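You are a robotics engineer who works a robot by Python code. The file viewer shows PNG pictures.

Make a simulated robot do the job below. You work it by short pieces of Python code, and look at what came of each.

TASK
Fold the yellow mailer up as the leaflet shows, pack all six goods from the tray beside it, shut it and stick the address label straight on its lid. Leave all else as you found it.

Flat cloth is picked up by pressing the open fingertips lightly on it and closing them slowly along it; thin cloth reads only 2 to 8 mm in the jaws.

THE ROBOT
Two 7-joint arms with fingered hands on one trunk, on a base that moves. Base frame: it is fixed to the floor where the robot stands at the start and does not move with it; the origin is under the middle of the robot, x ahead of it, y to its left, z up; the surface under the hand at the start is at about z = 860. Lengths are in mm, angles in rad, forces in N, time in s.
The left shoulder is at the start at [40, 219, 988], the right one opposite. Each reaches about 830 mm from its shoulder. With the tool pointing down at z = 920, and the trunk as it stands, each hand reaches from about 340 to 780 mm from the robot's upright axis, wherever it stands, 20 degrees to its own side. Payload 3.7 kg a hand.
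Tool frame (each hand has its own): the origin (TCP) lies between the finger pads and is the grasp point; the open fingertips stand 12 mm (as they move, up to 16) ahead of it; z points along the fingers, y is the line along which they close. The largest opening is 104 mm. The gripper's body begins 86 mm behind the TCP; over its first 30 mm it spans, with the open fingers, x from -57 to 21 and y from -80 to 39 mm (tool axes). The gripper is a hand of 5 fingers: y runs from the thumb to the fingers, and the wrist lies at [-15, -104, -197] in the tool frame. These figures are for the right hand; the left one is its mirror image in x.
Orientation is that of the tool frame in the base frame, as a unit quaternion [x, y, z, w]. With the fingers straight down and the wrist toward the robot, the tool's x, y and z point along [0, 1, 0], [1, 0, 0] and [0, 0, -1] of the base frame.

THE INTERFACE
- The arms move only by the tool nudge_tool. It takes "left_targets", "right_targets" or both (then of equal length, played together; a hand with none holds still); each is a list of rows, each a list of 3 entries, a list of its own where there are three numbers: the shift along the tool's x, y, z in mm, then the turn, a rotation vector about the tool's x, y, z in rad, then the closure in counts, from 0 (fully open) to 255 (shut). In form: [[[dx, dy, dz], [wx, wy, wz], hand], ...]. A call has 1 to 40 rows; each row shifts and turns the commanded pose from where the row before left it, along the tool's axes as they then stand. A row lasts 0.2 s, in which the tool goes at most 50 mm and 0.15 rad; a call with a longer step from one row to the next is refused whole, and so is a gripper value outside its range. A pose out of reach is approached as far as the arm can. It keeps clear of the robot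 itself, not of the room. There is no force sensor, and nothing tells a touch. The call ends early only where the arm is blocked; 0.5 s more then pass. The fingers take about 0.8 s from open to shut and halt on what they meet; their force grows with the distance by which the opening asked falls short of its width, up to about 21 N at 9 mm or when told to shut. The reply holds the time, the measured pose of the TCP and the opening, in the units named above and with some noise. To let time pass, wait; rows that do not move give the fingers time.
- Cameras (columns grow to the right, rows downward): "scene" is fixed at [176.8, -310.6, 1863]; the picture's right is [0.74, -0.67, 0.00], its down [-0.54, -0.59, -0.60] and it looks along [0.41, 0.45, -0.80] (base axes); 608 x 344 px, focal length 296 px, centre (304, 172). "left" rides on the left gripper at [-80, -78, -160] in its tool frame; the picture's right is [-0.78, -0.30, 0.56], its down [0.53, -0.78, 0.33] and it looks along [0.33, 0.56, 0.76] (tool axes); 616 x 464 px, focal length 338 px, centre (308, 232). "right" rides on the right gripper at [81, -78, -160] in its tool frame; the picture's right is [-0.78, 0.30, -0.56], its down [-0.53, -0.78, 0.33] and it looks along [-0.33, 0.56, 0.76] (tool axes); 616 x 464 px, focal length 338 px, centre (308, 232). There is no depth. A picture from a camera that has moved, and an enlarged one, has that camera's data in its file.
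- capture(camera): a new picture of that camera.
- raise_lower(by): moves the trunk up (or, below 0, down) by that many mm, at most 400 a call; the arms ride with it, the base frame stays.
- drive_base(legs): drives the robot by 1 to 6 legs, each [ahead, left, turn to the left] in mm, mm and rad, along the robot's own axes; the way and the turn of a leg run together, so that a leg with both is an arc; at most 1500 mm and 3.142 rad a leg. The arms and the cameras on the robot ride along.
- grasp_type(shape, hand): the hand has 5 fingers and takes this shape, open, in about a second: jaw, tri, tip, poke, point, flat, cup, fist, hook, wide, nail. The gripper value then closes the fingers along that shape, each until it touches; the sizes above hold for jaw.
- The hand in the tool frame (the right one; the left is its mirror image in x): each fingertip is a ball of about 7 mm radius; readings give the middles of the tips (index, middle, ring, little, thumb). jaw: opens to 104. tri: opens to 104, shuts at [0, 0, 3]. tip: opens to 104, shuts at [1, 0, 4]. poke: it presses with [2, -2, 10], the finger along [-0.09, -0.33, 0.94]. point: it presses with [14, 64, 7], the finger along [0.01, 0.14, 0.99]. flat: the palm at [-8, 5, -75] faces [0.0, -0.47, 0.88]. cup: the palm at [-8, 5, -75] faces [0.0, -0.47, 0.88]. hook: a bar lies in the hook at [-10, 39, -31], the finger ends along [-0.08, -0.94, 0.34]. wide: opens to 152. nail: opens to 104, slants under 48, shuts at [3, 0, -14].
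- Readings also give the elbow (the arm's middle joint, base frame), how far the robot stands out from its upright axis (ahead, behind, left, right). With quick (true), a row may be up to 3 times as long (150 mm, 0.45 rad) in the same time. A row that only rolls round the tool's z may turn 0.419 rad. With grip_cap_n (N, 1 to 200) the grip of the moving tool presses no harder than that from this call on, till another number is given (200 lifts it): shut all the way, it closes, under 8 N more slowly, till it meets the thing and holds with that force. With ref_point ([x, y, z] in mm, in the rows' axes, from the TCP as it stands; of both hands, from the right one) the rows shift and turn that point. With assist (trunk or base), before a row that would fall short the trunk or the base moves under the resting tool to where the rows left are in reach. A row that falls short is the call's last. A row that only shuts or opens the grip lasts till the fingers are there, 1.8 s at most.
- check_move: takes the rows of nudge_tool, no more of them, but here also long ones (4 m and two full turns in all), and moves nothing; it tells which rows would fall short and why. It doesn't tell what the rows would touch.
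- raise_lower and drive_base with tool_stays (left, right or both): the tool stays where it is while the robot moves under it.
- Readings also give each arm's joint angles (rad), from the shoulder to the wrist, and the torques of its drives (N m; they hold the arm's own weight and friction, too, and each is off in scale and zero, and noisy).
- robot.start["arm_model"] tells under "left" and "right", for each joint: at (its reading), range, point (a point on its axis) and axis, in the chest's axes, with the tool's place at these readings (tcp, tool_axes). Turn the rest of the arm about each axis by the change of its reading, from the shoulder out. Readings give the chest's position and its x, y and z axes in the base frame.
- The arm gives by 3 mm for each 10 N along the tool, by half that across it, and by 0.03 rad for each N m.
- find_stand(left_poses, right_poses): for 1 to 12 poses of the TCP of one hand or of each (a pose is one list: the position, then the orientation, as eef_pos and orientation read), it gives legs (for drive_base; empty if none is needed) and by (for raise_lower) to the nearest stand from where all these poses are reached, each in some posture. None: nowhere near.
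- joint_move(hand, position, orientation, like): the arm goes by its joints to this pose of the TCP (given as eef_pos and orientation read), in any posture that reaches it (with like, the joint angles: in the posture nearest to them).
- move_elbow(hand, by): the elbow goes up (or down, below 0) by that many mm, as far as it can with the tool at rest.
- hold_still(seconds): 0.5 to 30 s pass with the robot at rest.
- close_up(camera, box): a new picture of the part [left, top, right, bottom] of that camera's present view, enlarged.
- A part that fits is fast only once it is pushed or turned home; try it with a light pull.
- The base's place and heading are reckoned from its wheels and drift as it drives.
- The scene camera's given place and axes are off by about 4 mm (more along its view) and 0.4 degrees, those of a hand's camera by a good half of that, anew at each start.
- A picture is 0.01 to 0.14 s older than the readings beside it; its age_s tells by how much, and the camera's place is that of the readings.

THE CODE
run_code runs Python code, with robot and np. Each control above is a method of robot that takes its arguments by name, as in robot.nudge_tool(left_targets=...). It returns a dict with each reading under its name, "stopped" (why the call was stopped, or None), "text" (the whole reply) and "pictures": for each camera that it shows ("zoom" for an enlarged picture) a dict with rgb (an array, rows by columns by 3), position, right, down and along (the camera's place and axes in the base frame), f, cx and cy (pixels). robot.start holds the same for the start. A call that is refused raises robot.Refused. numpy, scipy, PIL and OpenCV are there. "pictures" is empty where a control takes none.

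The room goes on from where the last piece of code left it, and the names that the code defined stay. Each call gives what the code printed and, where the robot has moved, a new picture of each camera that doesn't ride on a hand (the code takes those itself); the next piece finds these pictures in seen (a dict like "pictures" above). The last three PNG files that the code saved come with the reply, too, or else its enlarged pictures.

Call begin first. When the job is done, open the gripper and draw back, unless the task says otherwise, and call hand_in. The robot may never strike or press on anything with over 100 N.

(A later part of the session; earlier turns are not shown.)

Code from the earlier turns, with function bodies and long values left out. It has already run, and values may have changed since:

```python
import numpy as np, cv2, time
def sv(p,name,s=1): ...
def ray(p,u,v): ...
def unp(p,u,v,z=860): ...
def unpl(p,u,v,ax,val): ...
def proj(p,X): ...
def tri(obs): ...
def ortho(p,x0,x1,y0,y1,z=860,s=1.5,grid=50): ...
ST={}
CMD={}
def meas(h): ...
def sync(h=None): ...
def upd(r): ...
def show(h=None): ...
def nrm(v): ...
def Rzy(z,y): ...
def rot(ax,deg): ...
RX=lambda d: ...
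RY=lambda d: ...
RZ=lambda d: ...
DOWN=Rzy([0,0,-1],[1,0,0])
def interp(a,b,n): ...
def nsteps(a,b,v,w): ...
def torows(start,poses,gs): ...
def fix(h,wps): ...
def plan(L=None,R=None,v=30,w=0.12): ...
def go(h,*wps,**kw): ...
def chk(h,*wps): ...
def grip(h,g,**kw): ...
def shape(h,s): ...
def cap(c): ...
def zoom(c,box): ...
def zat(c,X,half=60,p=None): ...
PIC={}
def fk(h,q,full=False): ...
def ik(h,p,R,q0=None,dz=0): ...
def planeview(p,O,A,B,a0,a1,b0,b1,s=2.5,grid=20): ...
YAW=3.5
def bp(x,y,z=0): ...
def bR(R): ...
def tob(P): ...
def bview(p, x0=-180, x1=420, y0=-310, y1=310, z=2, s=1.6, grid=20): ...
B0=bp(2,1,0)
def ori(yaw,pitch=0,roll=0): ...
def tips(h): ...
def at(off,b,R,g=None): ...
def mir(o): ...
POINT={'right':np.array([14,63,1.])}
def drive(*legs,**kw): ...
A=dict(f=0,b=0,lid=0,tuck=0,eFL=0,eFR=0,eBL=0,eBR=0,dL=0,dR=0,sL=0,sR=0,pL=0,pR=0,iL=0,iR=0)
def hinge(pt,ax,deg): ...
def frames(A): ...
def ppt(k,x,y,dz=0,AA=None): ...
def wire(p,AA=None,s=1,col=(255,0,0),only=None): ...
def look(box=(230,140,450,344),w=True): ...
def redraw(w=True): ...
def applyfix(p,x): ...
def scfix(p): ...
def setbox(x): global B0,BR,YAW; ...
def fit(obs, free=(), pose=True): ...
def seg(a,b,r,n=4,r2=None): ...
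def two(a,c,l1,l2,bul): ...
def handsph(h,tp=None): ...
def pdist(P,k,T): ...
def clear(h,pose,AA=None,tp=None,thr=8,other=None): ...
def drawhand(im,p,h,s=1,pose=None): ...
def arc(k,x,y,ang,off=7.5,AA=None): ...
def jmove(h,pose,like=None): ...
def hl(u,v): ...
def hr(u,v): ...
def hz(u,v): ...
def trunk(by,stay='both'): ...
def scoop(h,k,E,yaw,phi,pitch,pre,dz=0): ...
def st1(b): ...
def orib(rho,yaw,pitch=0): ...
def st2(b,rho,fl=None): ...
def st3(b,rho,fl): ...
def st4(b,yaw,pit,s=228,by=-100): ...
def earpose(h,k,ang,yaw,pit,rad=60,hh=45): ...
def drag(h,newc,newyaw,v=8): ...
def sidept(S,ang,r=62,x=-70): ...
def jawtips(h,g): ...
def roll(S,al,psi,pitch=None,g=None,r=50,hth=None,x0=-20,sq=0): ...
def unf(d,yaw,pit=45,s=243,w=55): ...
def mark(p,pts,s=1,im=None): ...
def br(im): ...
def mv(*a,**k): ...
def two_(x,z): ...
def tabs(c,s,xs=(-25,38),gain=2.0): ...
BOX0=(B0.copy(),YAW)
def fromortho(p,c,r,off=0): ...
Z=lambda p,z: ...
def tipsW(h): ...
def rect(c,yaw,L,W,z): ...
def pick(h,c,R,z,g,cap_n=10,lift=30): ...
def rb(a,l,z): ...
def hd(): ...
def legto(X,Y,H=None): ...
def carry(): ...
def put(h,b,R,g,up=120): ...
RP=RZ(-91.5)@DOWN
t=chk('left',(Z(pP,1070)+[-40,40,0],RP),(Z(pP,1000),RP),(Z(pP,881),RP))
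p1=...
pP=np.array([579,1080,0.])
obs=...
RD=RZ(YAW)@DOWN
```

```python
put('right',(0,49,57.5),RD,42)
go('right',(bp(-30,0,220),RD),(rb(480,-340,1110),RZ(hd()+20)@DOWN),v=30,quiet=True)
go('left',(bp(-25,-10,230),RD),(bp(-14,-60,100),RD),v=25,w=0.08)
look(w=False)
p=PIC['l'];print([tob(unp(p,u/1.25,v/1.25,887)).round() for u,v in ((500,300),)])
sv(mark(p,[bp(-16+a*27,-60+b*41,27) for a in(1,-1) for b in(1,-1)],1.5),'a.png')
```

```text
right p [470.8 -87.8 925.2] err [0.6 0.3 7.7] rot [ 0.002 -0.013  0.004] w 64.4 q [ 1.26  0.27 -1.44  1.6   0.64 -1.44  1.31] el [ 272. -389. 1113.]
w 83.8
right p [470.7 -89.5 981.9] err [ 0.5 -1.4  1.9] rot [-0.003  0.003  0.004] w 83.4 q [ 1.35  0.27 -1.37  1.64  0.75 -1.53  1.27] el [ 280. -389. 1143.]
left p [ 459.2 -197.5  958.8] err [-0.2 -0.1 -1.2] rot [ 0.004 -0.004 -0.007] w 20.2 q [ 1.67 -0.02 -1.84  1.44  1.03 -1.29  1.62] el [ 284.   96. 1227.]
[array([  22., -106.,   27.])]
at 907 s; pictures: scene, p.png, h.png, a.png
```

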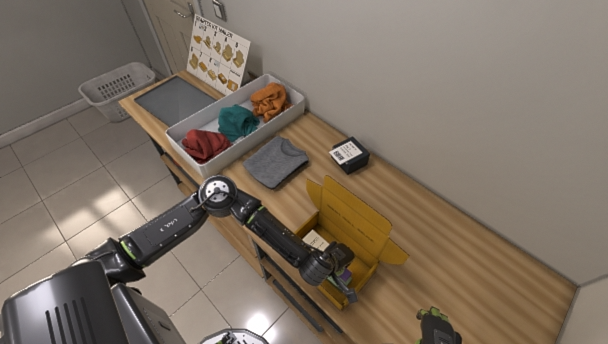

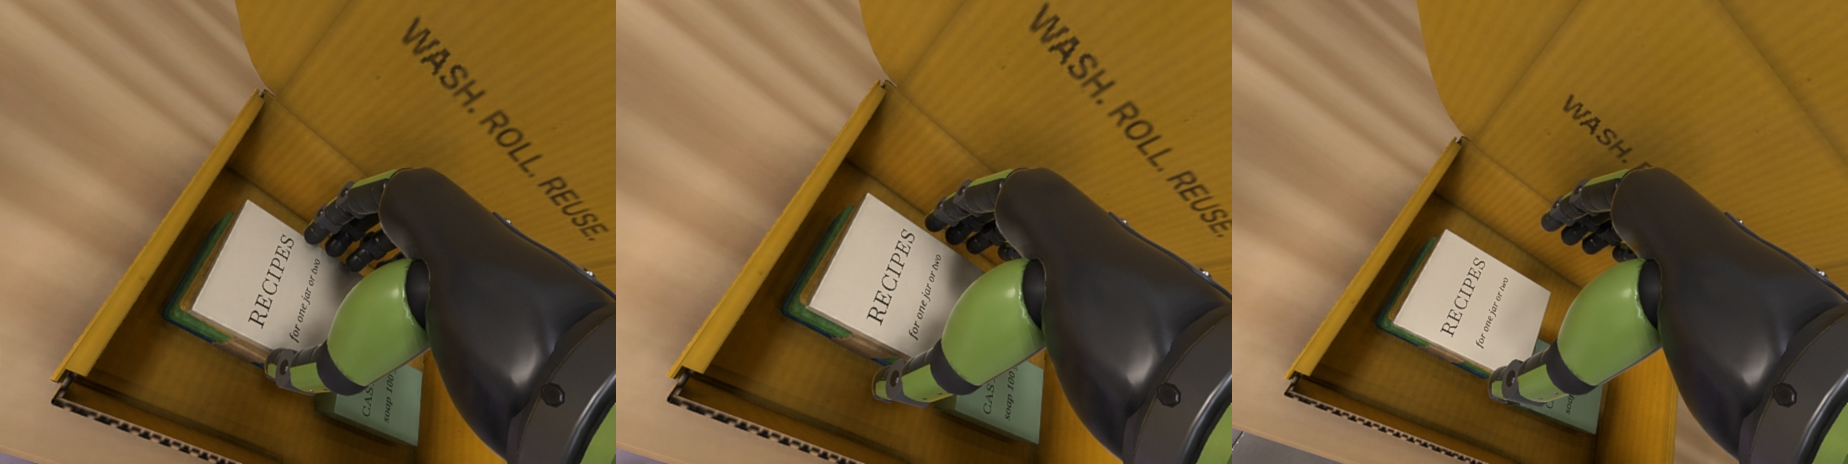

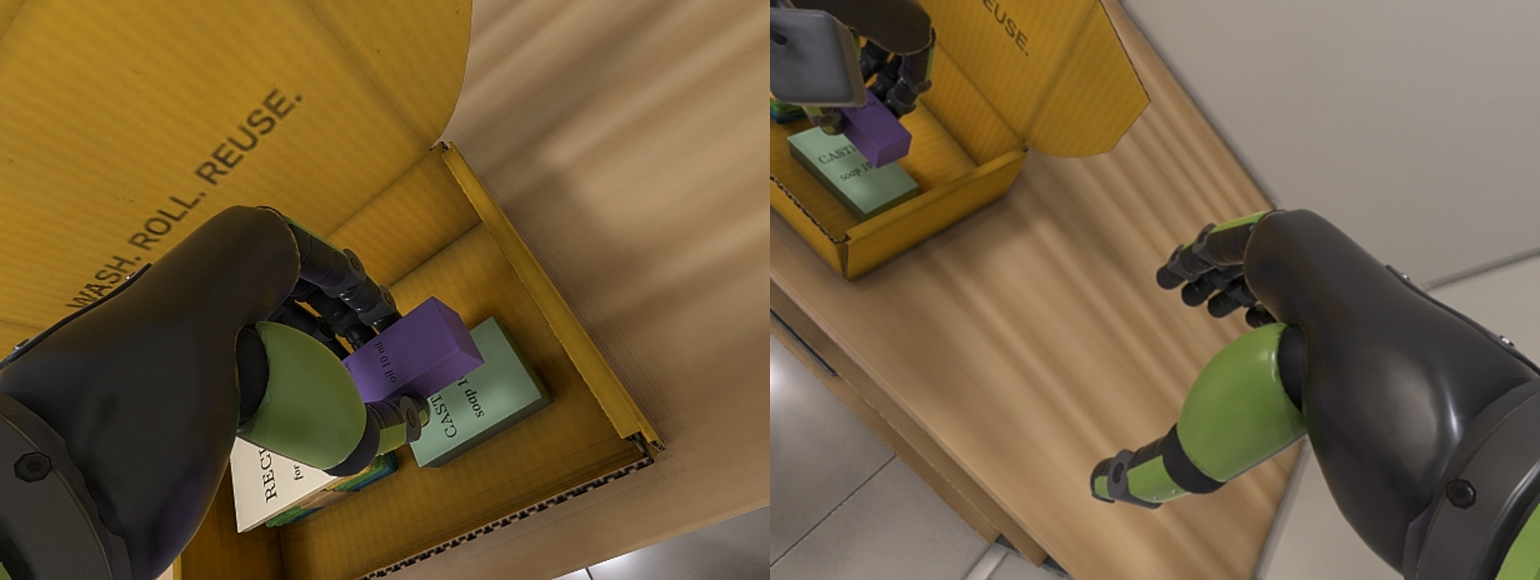

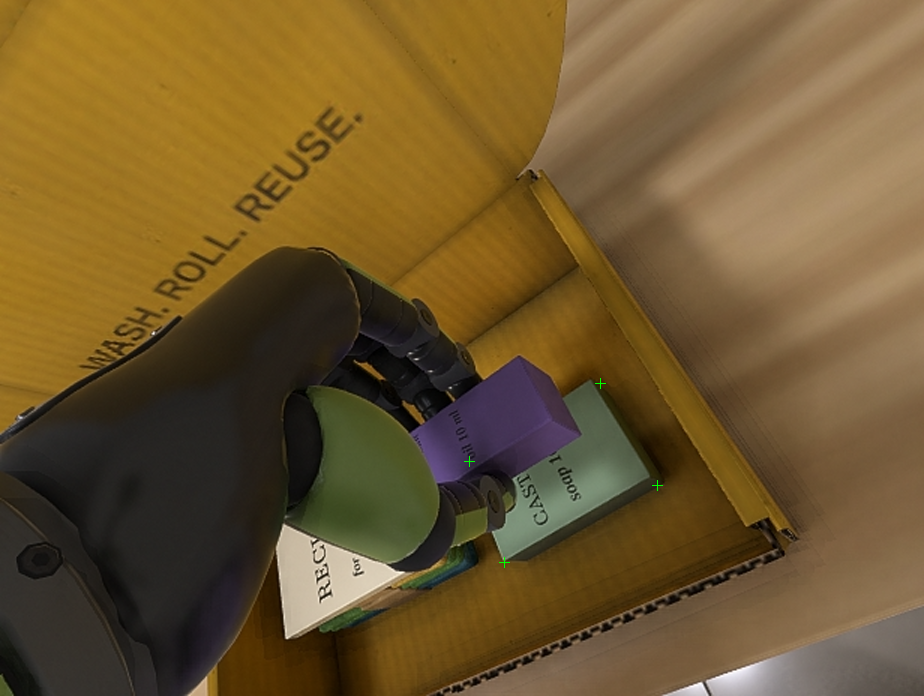

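```python
put('left',(-14,-60,47),RD,160)
go('left',(bp(-30,0,220),RD),v=30,quiet=True)
carry()
look(w=False)
```

```text
left p [ 458.1 -197.6  906.6] err [-1.3 -0.2 -0.4] rot [ 0.004 -0.004 -0.004] w 19.6 q [ 1.51 -0.02 -1.82  1.39  0.87 -1.29  1.62] el [ 284.   93. 1181.]
w 37.5
left p [ 457.4 -199.1  979.3] err [-2.  -1.7 -0.7] rot [ 0.003 -0.006 -0.004] w 37.9 q [ 1.65  0.   -1.74  1.44  1.01 -1.37  1.57] el [ 287.   99. 1220.]
left p [ 408.5   85.6 1112.8] err [-0.5 -0.1  2.8] rot [ 0.003 -0.    -0.001] w 37.9 q [ 1.84  0.99 -1.52  2.01  1.4  -1.26  0.72] el [ 149.  371. 1253.]
right p [ 410.4 -297.2 1110.8] err [-0.5 -2.9  0.8] rot [-0.005 -0.004  0.001] w 83.4 q [ 1.48  0.97 -1.07  2.02  1.3  -1.47  0.65] el [ 169. -574. 1190.]
at 917 s; pictures: scene, p.png, h.png, a.png
```

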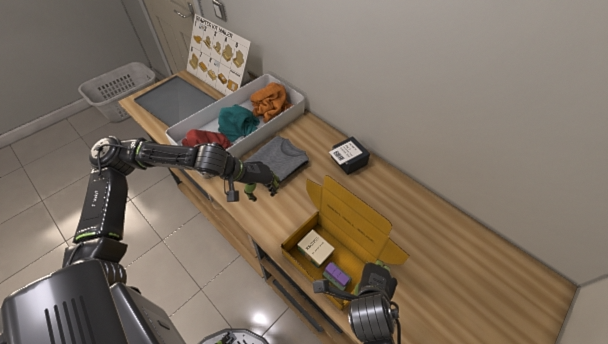

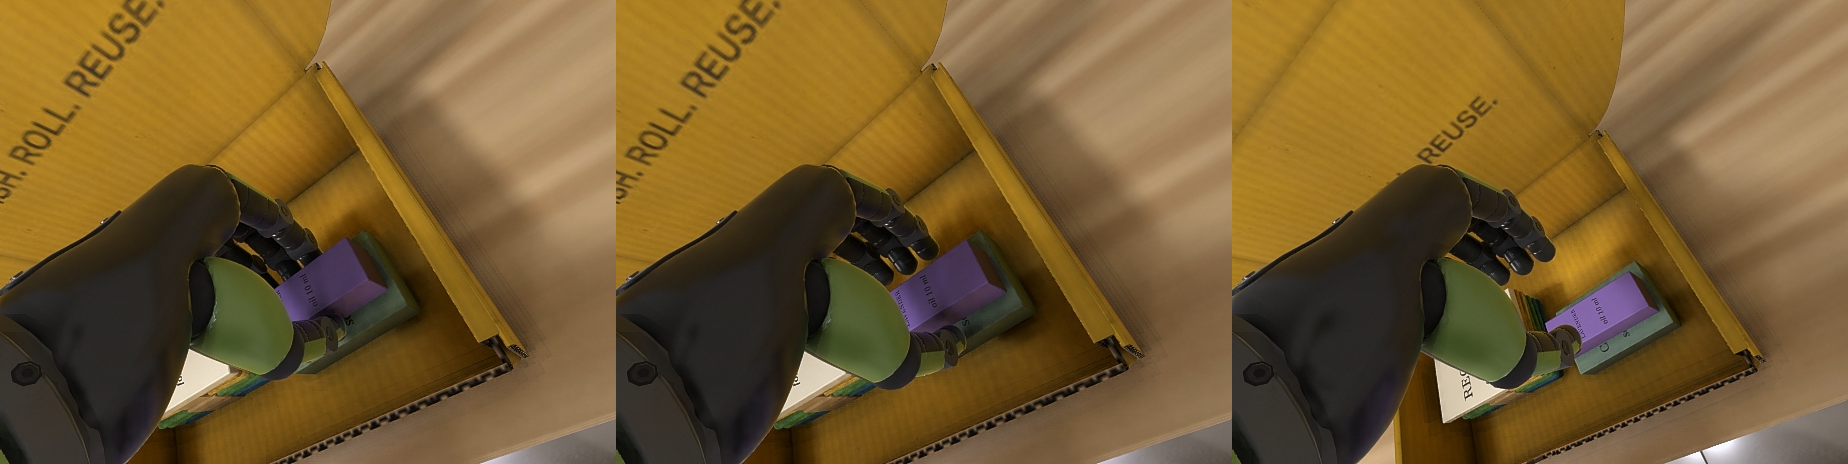

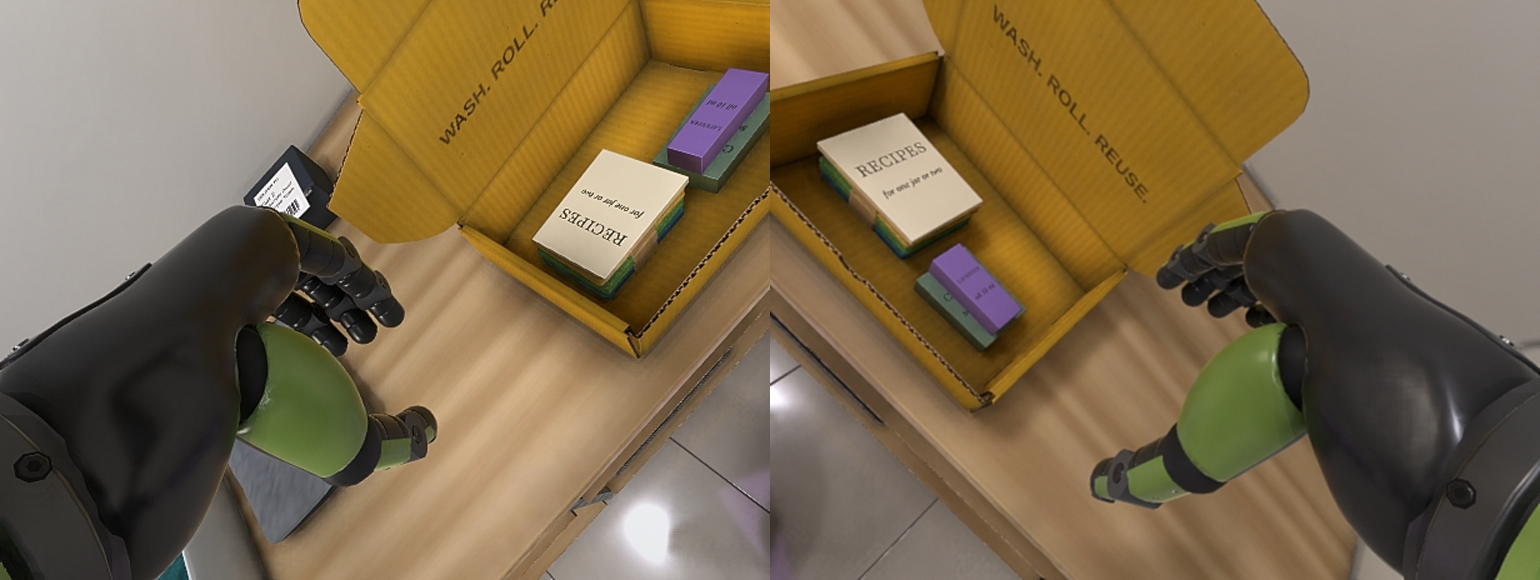

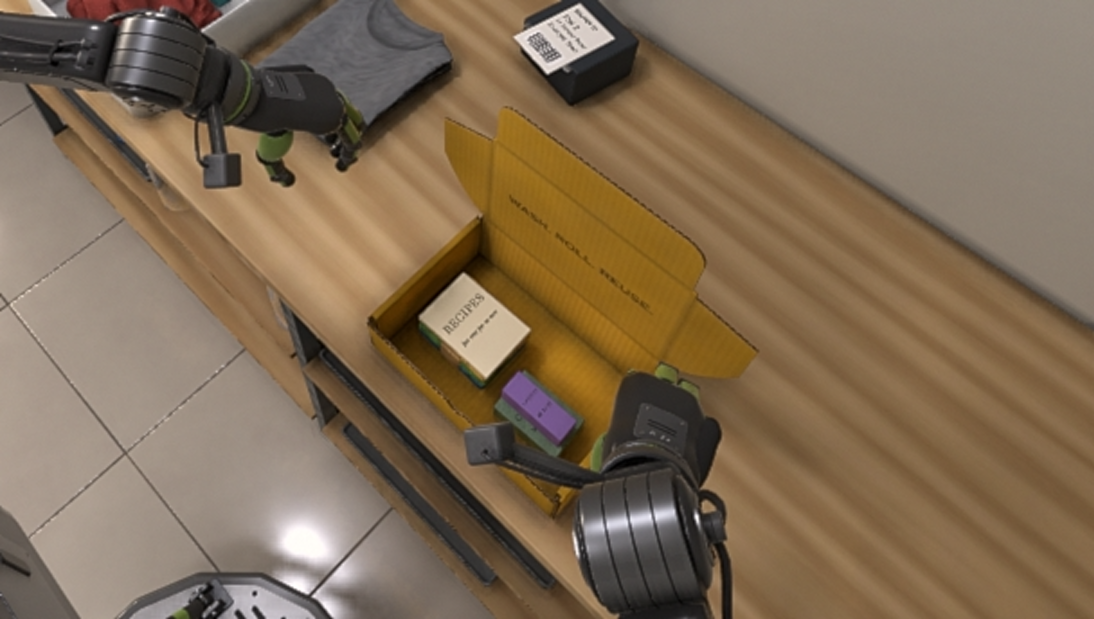

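```python
def t2(a,b):
    X,r=tri([hl(*a),hr(*b)]);return tob(X).round(1),r
for a,b in (((603,149),(983,203)),((688,178),(905,247)),((607,281),(817,145)),((533,238),(902,113)),((666,147),(959,243)),((701,157),(932,262)),((462,221),(938,53)),((358,101),(0,0)))[:7]: print(t2(a,b))
print(BOX0)
obs=[hl(638,357)+('sL',-87.5,212.5),hl(654,62)+('base',84,-124),hl(358,101)+('lid',335,123.5),
     hr(975,411)+('sR',-87.5,-212.5),hr(927,113)+('base',84,124),hr(1243,172)+('lid',335,-123.5)]
fit(obs,free=[],pose=True)
scfix0=scfix
DR=RZ(YAW-2.33);DT=B0-DR@np.array([492.1,-100.9,860])
def scfix(p):
    p=dict(scfix0(p))
    p['position']=DR@np.array(p['position'])+DT
    for k in('right','down','along'): p[k]=DR@np.array(p[k])
    return p
look()
```

```text
(array([39.9,  1.6, 55.6]), [0.5, 0.4])
(array([-36.9,   1.2,  55.3]), [3.4, 3.2])
(array([-36.4, 100.5,  54.4]), [1.0, 1.2])
(array([ 36.7, 101.1,  58.8]), [0.0, 0.1])
(array([ -3.6, -17.8,  54.7]), [0.2, 0.2])
(array([-30.9, -19.3,  53.1]), [0.8, 0.7])
(array([ 90.3, 126.4,  86.2]), [1.0, 1.0])
(array([ 492.081, -100.879,  860.   ]), np.float64(2.3297465658645926))
fit [ 469.6 -135.4] 1.22 {} res [-4.2 -8.9  3.3  4.4  2.5  4.6  2.5 -1.5 -5.4  3.2 -4.8  3.1]
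at 917 s; pictures: h.png, a.png
```

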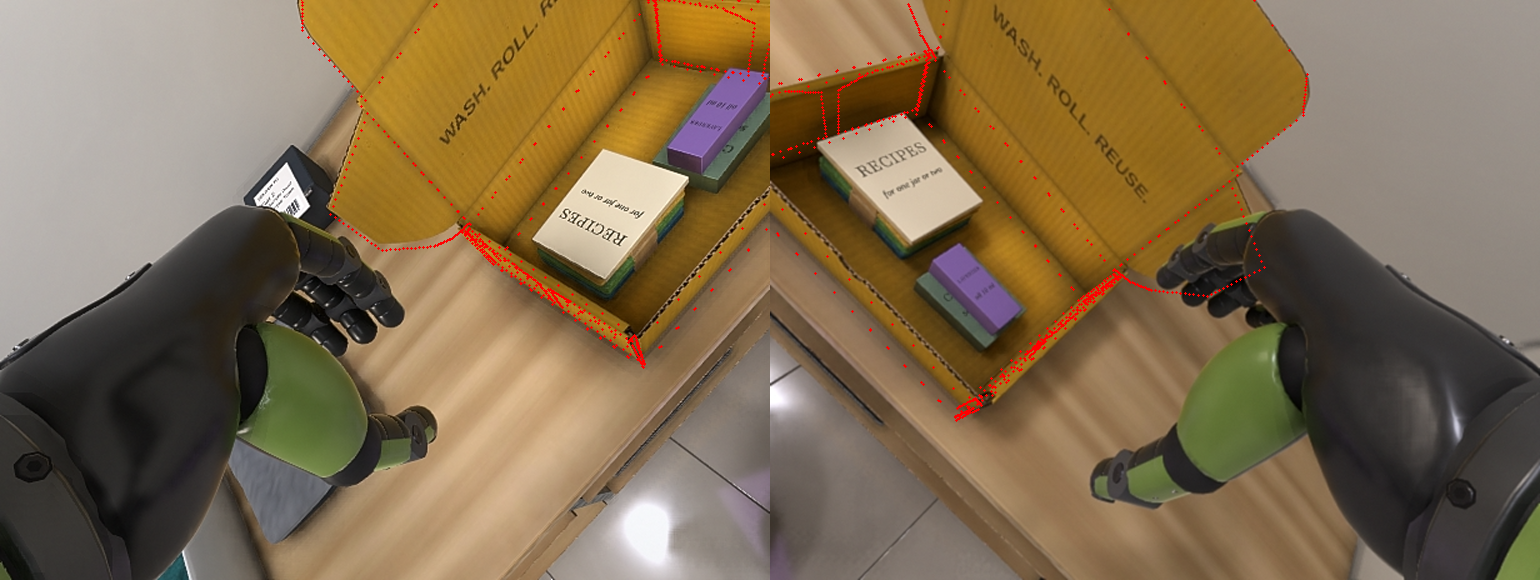

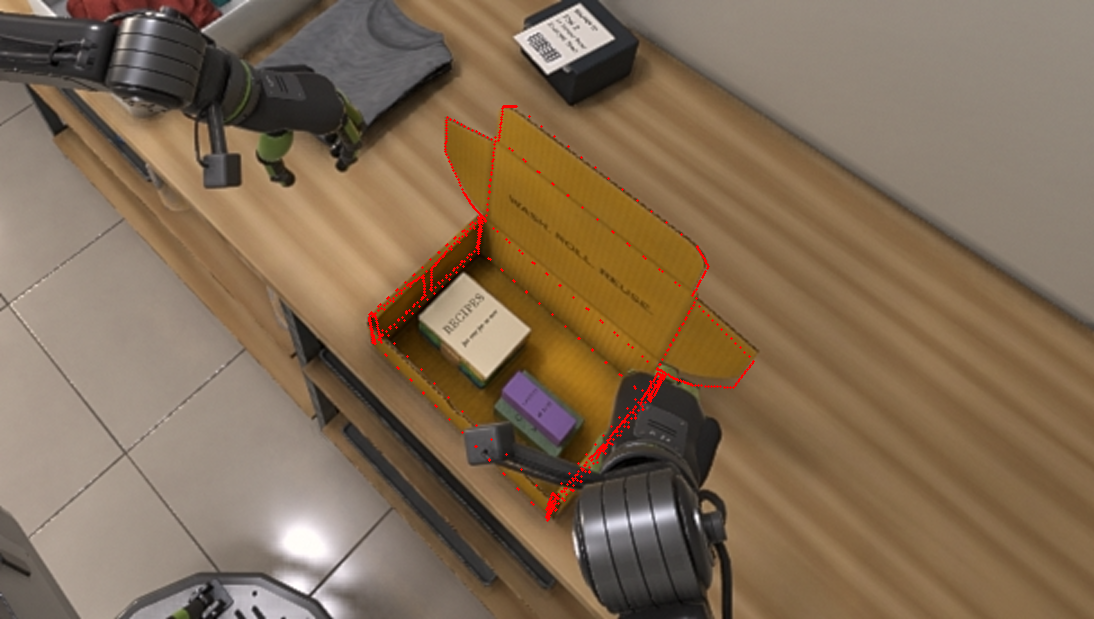

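```python
shape('left','flat');shape('right','point')
print(ST['left_fingertips']);print(ST['right_fingertips'])
POINT['right']=np.array(ST['right_fingertips'][0]);FLAT=np.array(ST['left_fingertips'][1])
RL=ori(-25,45,0)
hold=at(FLAT,[77,45,230],RL)
print(hold[0],clear('left',hold,thr=15))
print(ik('left',*hold))
def tk(th,r=57,y=-50,lid=0):
    AA=dict(A,tuck=th,lid=lid);return ppt('tuck',335+r,y,-8.5,AA),AA
for th,pit in ((0,-5),(30,0),(60,5),(90,15),(110,20),(130,25)):
    P,AA=tk(th);ps=at(POINT['right'],P,ori(20,pit,0))
    q,e=ik('right',*ps)
    print(th,P.round(),clear('right',ps,AA,thr=10,other=hold),q.round(2),round(e,1))
```

```text
[[-12.2, 96.1, -23.4], [11.3, 105.1, -20.0], [31.9, 96.7, -23.7], [55.6, 75.8, -36.2], [-40.8, 56.1, -47.3]]
[[13.6, 65.1, -0.7], [-10.4, -6.5, -54.5], [-24.7, -10.9, -58.5], [-36.7, -11.0, -60.8], [18.4, 35.1, -29.2]]
[ 486.017  -74.893 1001.541] lid:f23
(array([ 1.019,  0.675, -1.378,  2.003, -0.247, -0.869,  1.415]), np.float64(0.006472649242518126))
0 [ 95. -50. 307.] tuck:f01 [ 1.68  0.5  -1.15  1.38  1.3  -1.57  0.48] 0.0
30 [ 65. -50. 304.] tuck:f01 [ 1.63  0.62 -1.13  1.64  1.26 -1.52  0.61] 0.0
60 [ 41. -50. 286.] tuck:f01 [ 1.55  0.72 -1.11  1.86  1.18 -1.46  0.72] 0.0
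90 [ 30. -50. 259.] tuck:f00 [ 1.37  0.83 -1.11  2.09  0.93 -1.3   0.85] 0.0
110 [ 30. -50. 238.] tuck:f01 [ 1.25  0.87 -1.1   2.15  0.76 -1.2   0.9 ] 0.0
130 [ 37. -50. 220.] tuck:f00 [ 1.13  0.88 -1.1   2.16  0.58 -1.09  0.93] 0.0
at 919 s; pictures: scene
```

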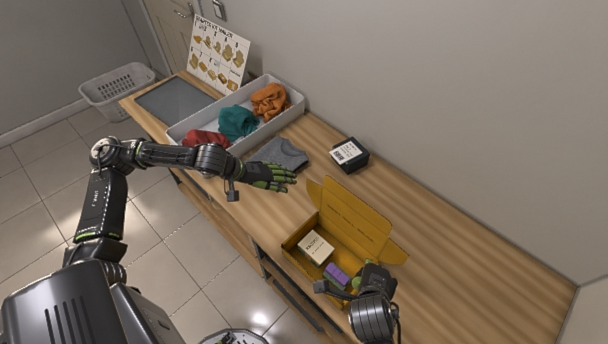

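```python
RR0=ori(20,-5,0)
w1=at(POINT['right'],[-20,-110,360],RR0);w2=at(POINT['right'],[108,-50,350],RR0);w3=at(POINT['right'],[106,-50,305],RR0)
l1=at(FLAT,[0,130,250],RL);l2=at(FLAT,[50,50,230],RL);l3=at(FLAT,[72,45,230],RL)
print(chk('right',w1,w2,w3));print(chk('left',l1,l2,l3))
go('right',w1,w2,v=30)
go('left',l1,l2,v=25)
mv(L=[l3],R=[w3],v=10)
print(tips('left').round(1),tips('right')[0].round(1))
look(box=(230,110,450,314))
```

```text
every row is in reach
right fingertips at the last pose, as now bent (base frame): [[576.0, -184.0, 1166.0], [522.0, -230.0, 1226.0], [524.0, -246.0, 1229.0], [529.0, -257.0, 1232.0], [549.0, -190.0, 1196.0]]
every row is in reach
left fingertips at the last pose, as now bent (base frame): [[522.0, -108.0, 1086.0], [540.0, -90.0, 1089.0], [540.0, -68.0, 1087.0], [528.0, -37.0, 1080.0], [470.0, -116.0, 1074.0]]
right p [ 522.5 -220.1 1215.2] err [-0.6 -0.8  0.2] rot [-0.002  0.004  0.001] w 95.9 q [ 1.79  0.44 -1.15  1.21  1.35 -1.61  0.39] el [ 261. -438. 1273.]
left p [ 458.8  -68.5 1000.5] err [-0.1  2.  -1. ] rot [ 0.002 -0.001 -0.   ] w 0.0 q [ 1.14  0.73 -1.56  2.11 -0.3  -0.97  1.56] el [ 194.  313. 1096.]
left p [ 480.   -73.9 1000.6] err [-1.   1.1 -0.9] rot [ 0.002 -0.001 -0.   ] w 0.0 q [ 1.15  0.69 -1.54  2.03 -0.28 -0.92  1.55] el [ 205.  307. 1096.]
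right p [ 520.2 -218.1 1171.4] err [-0.9  1.3  1.4] rot [-0.     0.003 -0.   ] w 95.9 q [ 1.69  0.49 -1.16  1.33  1.31 -1.55  0.44] el [ 259. -454. 1243.]
[[ 52.8  28.9 226.4]
 [ 70.9  44.9 228.7]
 [ 71.8  68.2 225.8]
 [ 60.5  99.7 219.9]
 [ -0.6  22.4 213.8]] [103.  -49.1 305.2]
at 926 s; pictures: scene, h.png, a.png
```

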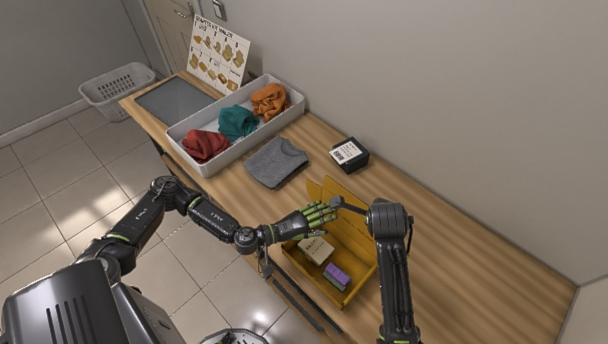

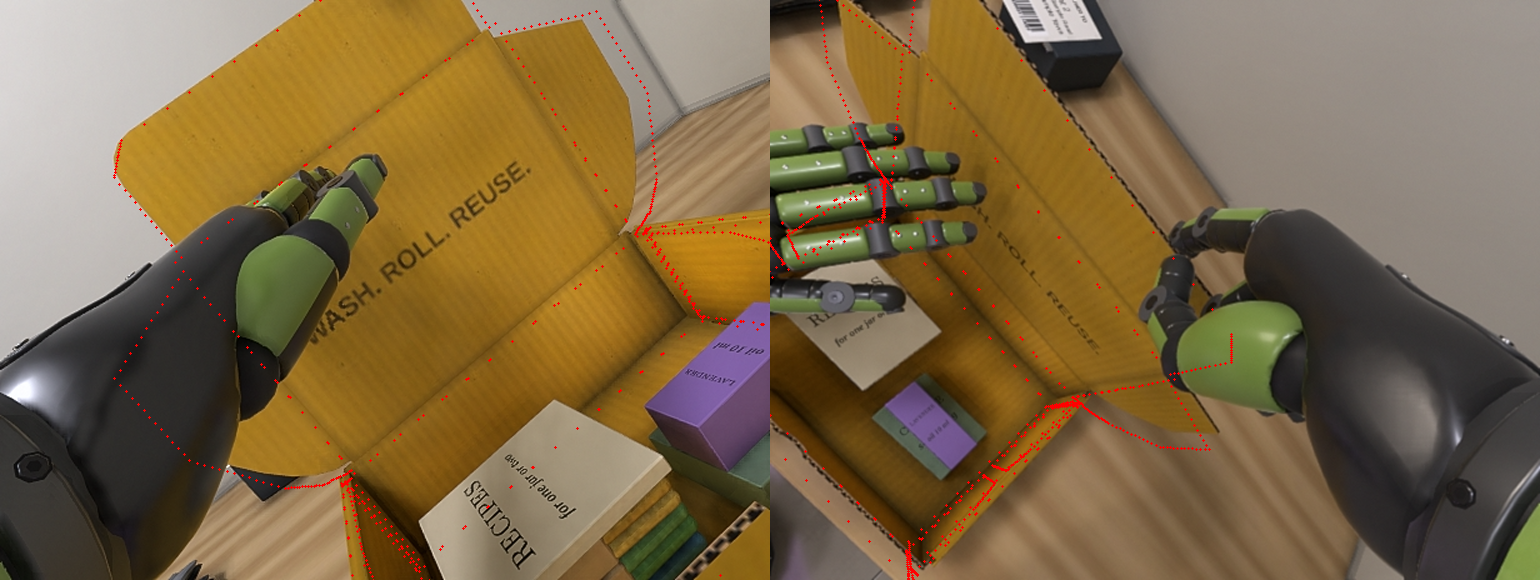

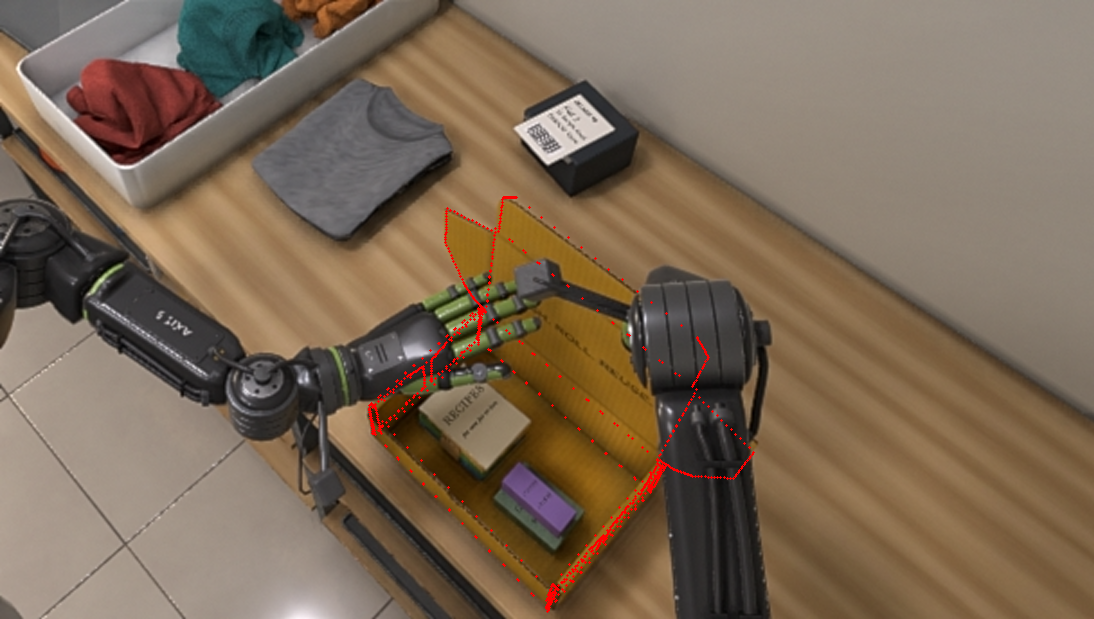

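```python
def tpose(th,r=55,lid=2.7,y=-50):
    P,AA=tk(th,r=r,y=y,lid=lid);return at(POINT['right'],P,ori(20,np.interp(th,[0,60,90,130,160],[-5,5,15,25,30]),0))
go('right',*[tpose(t) for t in (0,10,20,30,40,50)],v=8)
A['lid']=2.7;A['tuck']=50
look(box=(230,110,450,314))
```

```text
right p [ 453.8 -220.8 1147. ] err [-1.2 -0.   1.6] rot [-0.003 -0.004 -0.003] w 95.9 q [ 1.61  0.71 -1.14  1.83  1.24 -1.48  0.72] el [ 229. -514. 1212.]
at 929 s; pictures: scene, h.png, a.png
```

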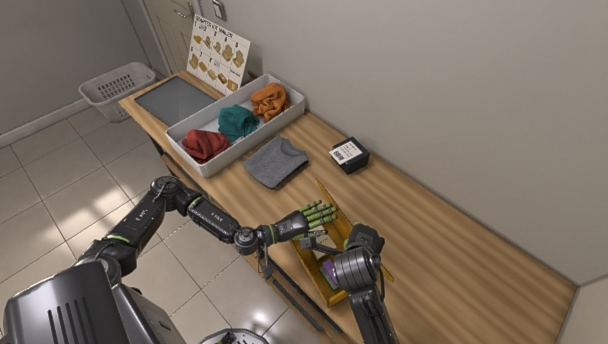

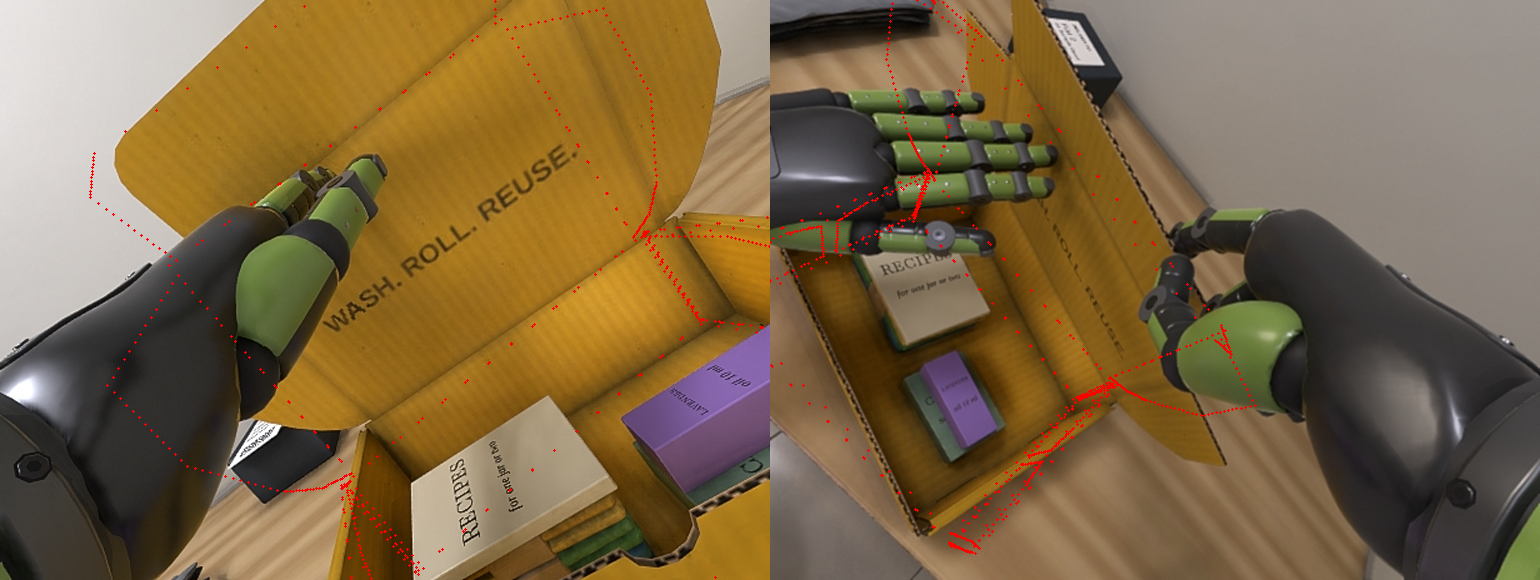

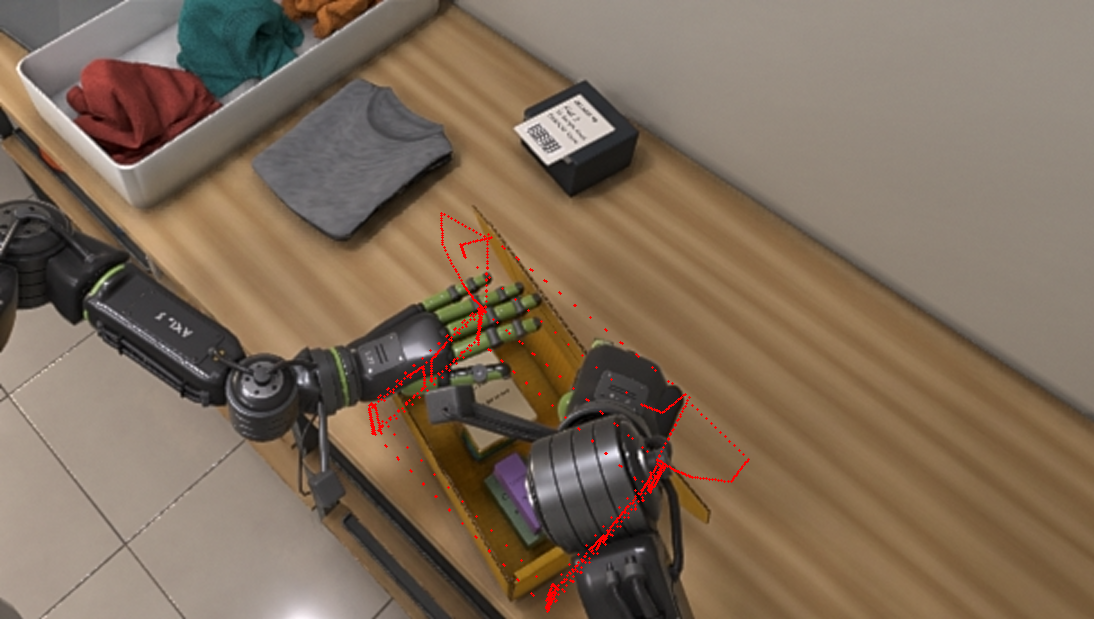

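```python
p,R=CMD['right']
go('right',(p+[25,-5,15],R),v=8)
A['lid']=5;A['tuck']=0
look(box=(230,130,450,334),w=False)
```

```text
right p [ 477.5 -226.2 1161.1] err [-2.5 -0.4  0.7] rot [-0.004  0.001 -0.002] w 95.9 q [ 1.64  0.68 -1.15  1.72  1.25 -1.46  0.64] el [ 230. -503. 1227.]
at 931 s; pictures: scene, h.png, a.png
```

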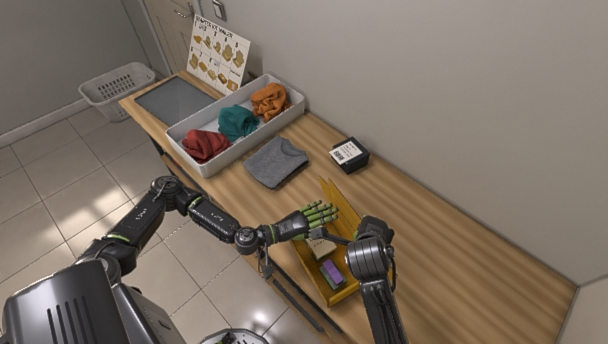

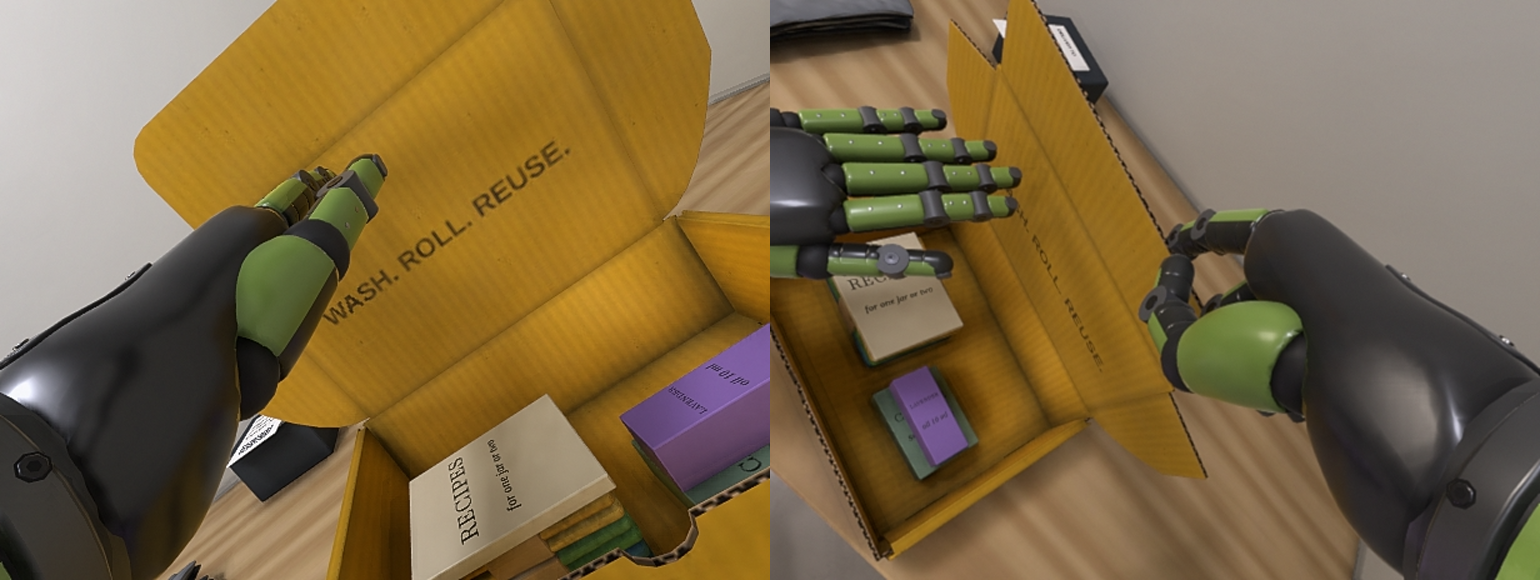

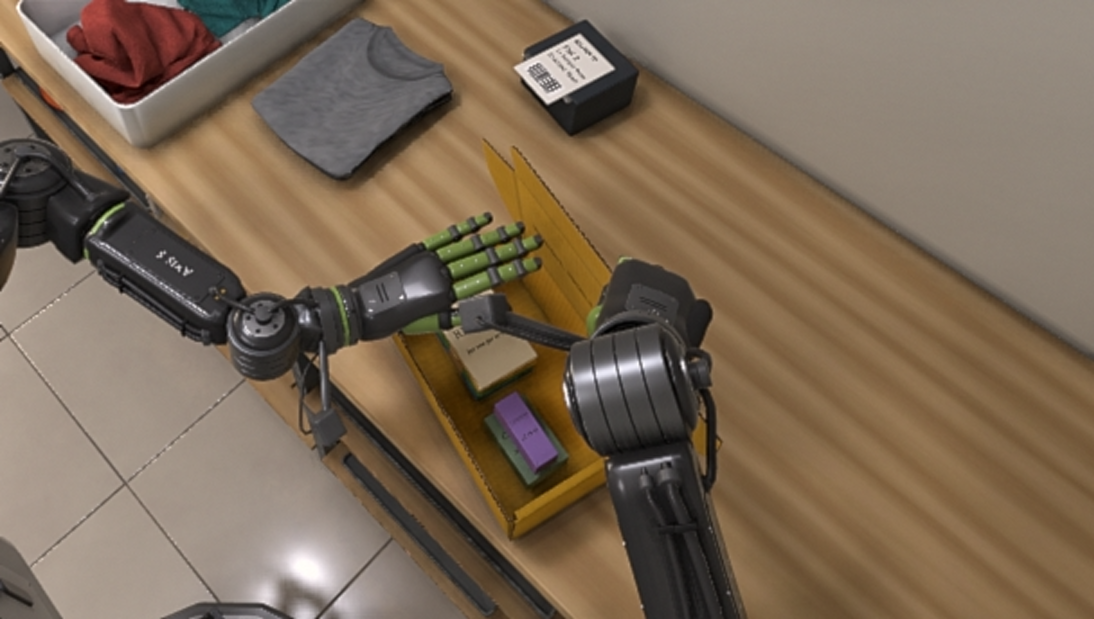

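```python
obs=[hl(364,422)+('b',165.5,128),hl(672,215)+('b',165.5,-128),hl(733,312)+('base',85,-125),
     hr(1090,420)+('b',165.5,-131),hr(884,561)+('sR',-87.5,-212.5),hr(998,68)+('lid',335,123.5),hr(951,19)+('dL',303,192),hr(1206,478)+('dR',303,-192),
     hz(512,540)+('base',-87.5,-134.5),hz(484,139)+('dL',303,192),hz(514,146)+('tuck',404,108)]
fit(obs,free=['lid','tuck'],pose=True);redraw()
for u,v in ((130,146),(512,620),(420,520),(300,360)): print(unp(PIC['z'],u/1.8,v/1.8,860).round())
```

```text
fit [ 489.  -130.7] -14.36 {'lid': np.float64(8.2), 'tuck': np.float64(12.5)} res [ 1.5  2.8  2.3  3.6 -1.4  3.7 -0.6  2.2  4.4  0.7  1.3 -6.3 -0.6 -2.5  1.1  6.3  2.1 -1.8  3.7 -2.2  1.   1.4]
[351. 471. 860.]
[ 313. -289.  860.]
[ 310. -158.  860.]
[328.  67. 860.]
at 931 s; pictures: h.png, a.png
```

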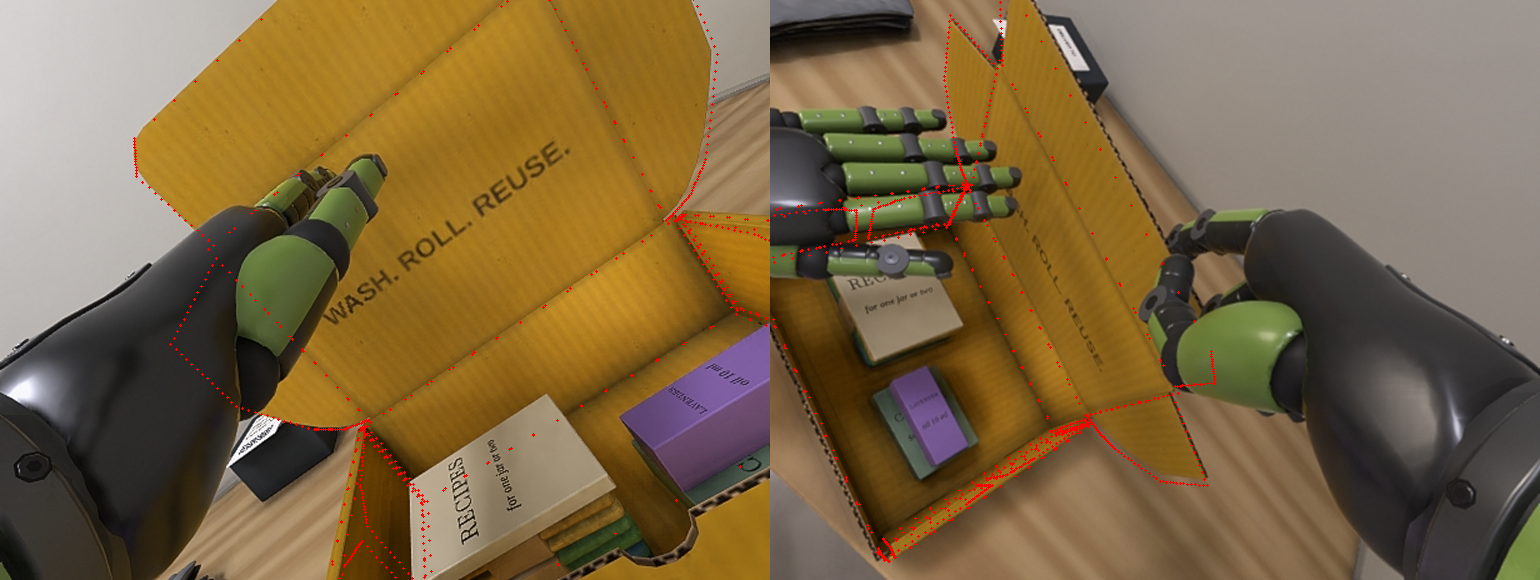

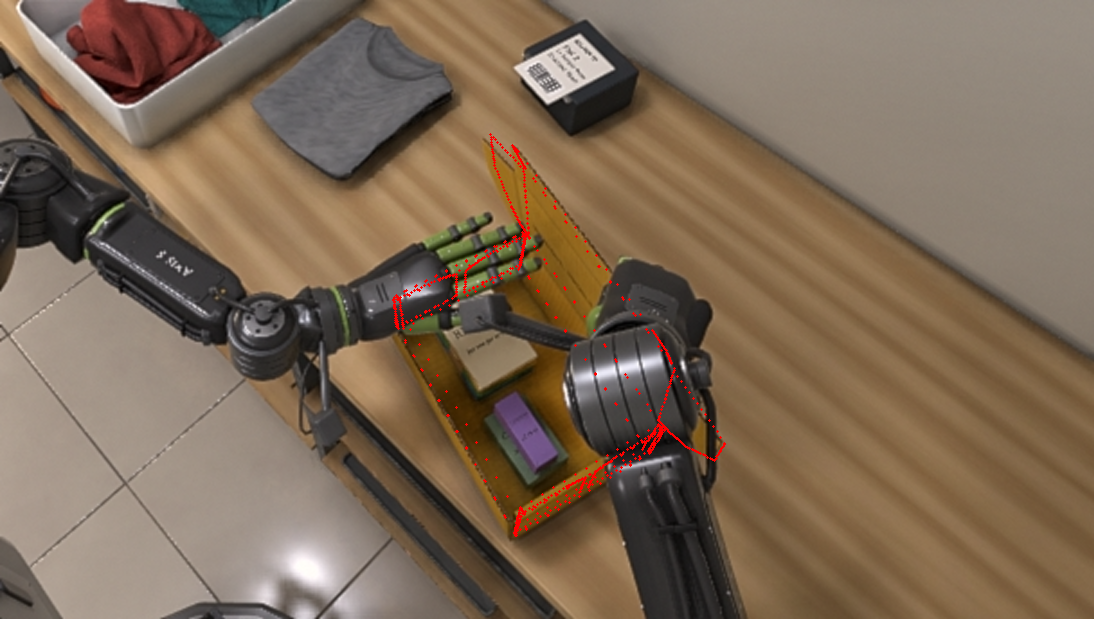

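```python
print(tips('right')[0].round(1),tips('left').round(1))
A['lid']=0;A['tuck']=0
RL=ori(-5,45,0);RR0=ori(30,-5,0)
l2=at(FLAT,[45,0,230],RL);l3=at(FLAT,[70,0,230],RL)
w2=at(POINT['right'],[108,-55,305],RR0);w3=at(POINT['right'],[106,-5,305],RR0)
def tpose(th,r=55,lid=3.5,y=-5):
    P,AA=tk(th,r=r,y=y,lid=lid);return at(POINT['right'],P,ori(30,np.interp(th,[0,60,90,130,160],[-5,5,15,25,30]),0))
for th in (0,45,90):
    ps=tpose(th);print(th,clear('right',ps,dict(A,tuck=th,lid=3.5),other=l3),ik('right',*ps)[0].round(2))
l4=at(FLAT,[70,0,175],RL)
for th in (90,110,130,140):
    ps=tpose(th);print(th,clear('right',ps,dict(A,tuck=th,lid=3.5),other=l4),'|',clear('left',l4,dict(A,tuck=th,lid=3.5),other=ps,thr=15))
print(chk('left',l2,l3,l4),ik('left',*l4))
go('right',w2,v=10,quiet=True)
go('left',l2,v=15,quiet=True)
mv(L=[l3],R=[w3],v=12)
look(box=(230,130,450,334))
```

```text
[ 54.2 -48.7 304.2] [[ 26.1  31.8 225.1]
 [ 40.6  52.3 223. ]
 [ 35.4  74.8 220.9]
 [ 14.6 102.1 218.7]
 [-22.5  10.8 212.4]]
0 tuck:f0-3 [ 1.73  0.43 -1.22  1.38  1.28 -1.56  0.64]
45 tuck:f0-3 [ 1.65  0.55 -1.21  1.73  1.16 -1.53  0.86]
90 tuck:f0-1 hand:f0-f0-1 [ 1.45  0.65 -1.22  2.04  0.82 -1.42  1.05]
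90 tuck:f0-1 | lid:f11
110 tuck:f0-0 | lid:f11
130 tuck:f01 hand:f0-f017 | lid:f11 tuck:f07 hand:f0-f017
140 tuck:f01 hand:f0-f011 | lid:f11 tuck:f0-1 hand:f0-f011
every row is in reach
left fingertips at the last pose, as now bent (base frame): [[539.0, -167.0, 1032.0], [558.0, -150.0, 1030.0], [556.0, -127.0, 1028.0], [541.0, -97.0, 1026.0], [488.0, -180.0, 1019.0]] (array([ 1.051,  0.416, -1.568,  1.782, -0.407, -1.037,  1.604]), np.float64(0.000780552844488349))
left p [ 495.4 -139.4 1002.3] err [-0.9 -0.6  0.8] rot [ 0.     0.001 -0.001] w 0.0 q [ 1.13  0.43 -1.52  1.88 -0.27 -1.1   1.51] el [ 237.  232. 1080.]
right p [ 531.6 -193.4 1170.7] err [-0.  -1.   0.7] rot [-0.003  0.004  0.002] w 95.9 q [ 1.71  0.4  -1.2   1.28  1.25 -1.55  0.56] el [ 268. -426. 1253.]
at 935 s; pictures: scene, h.png, a.png
```

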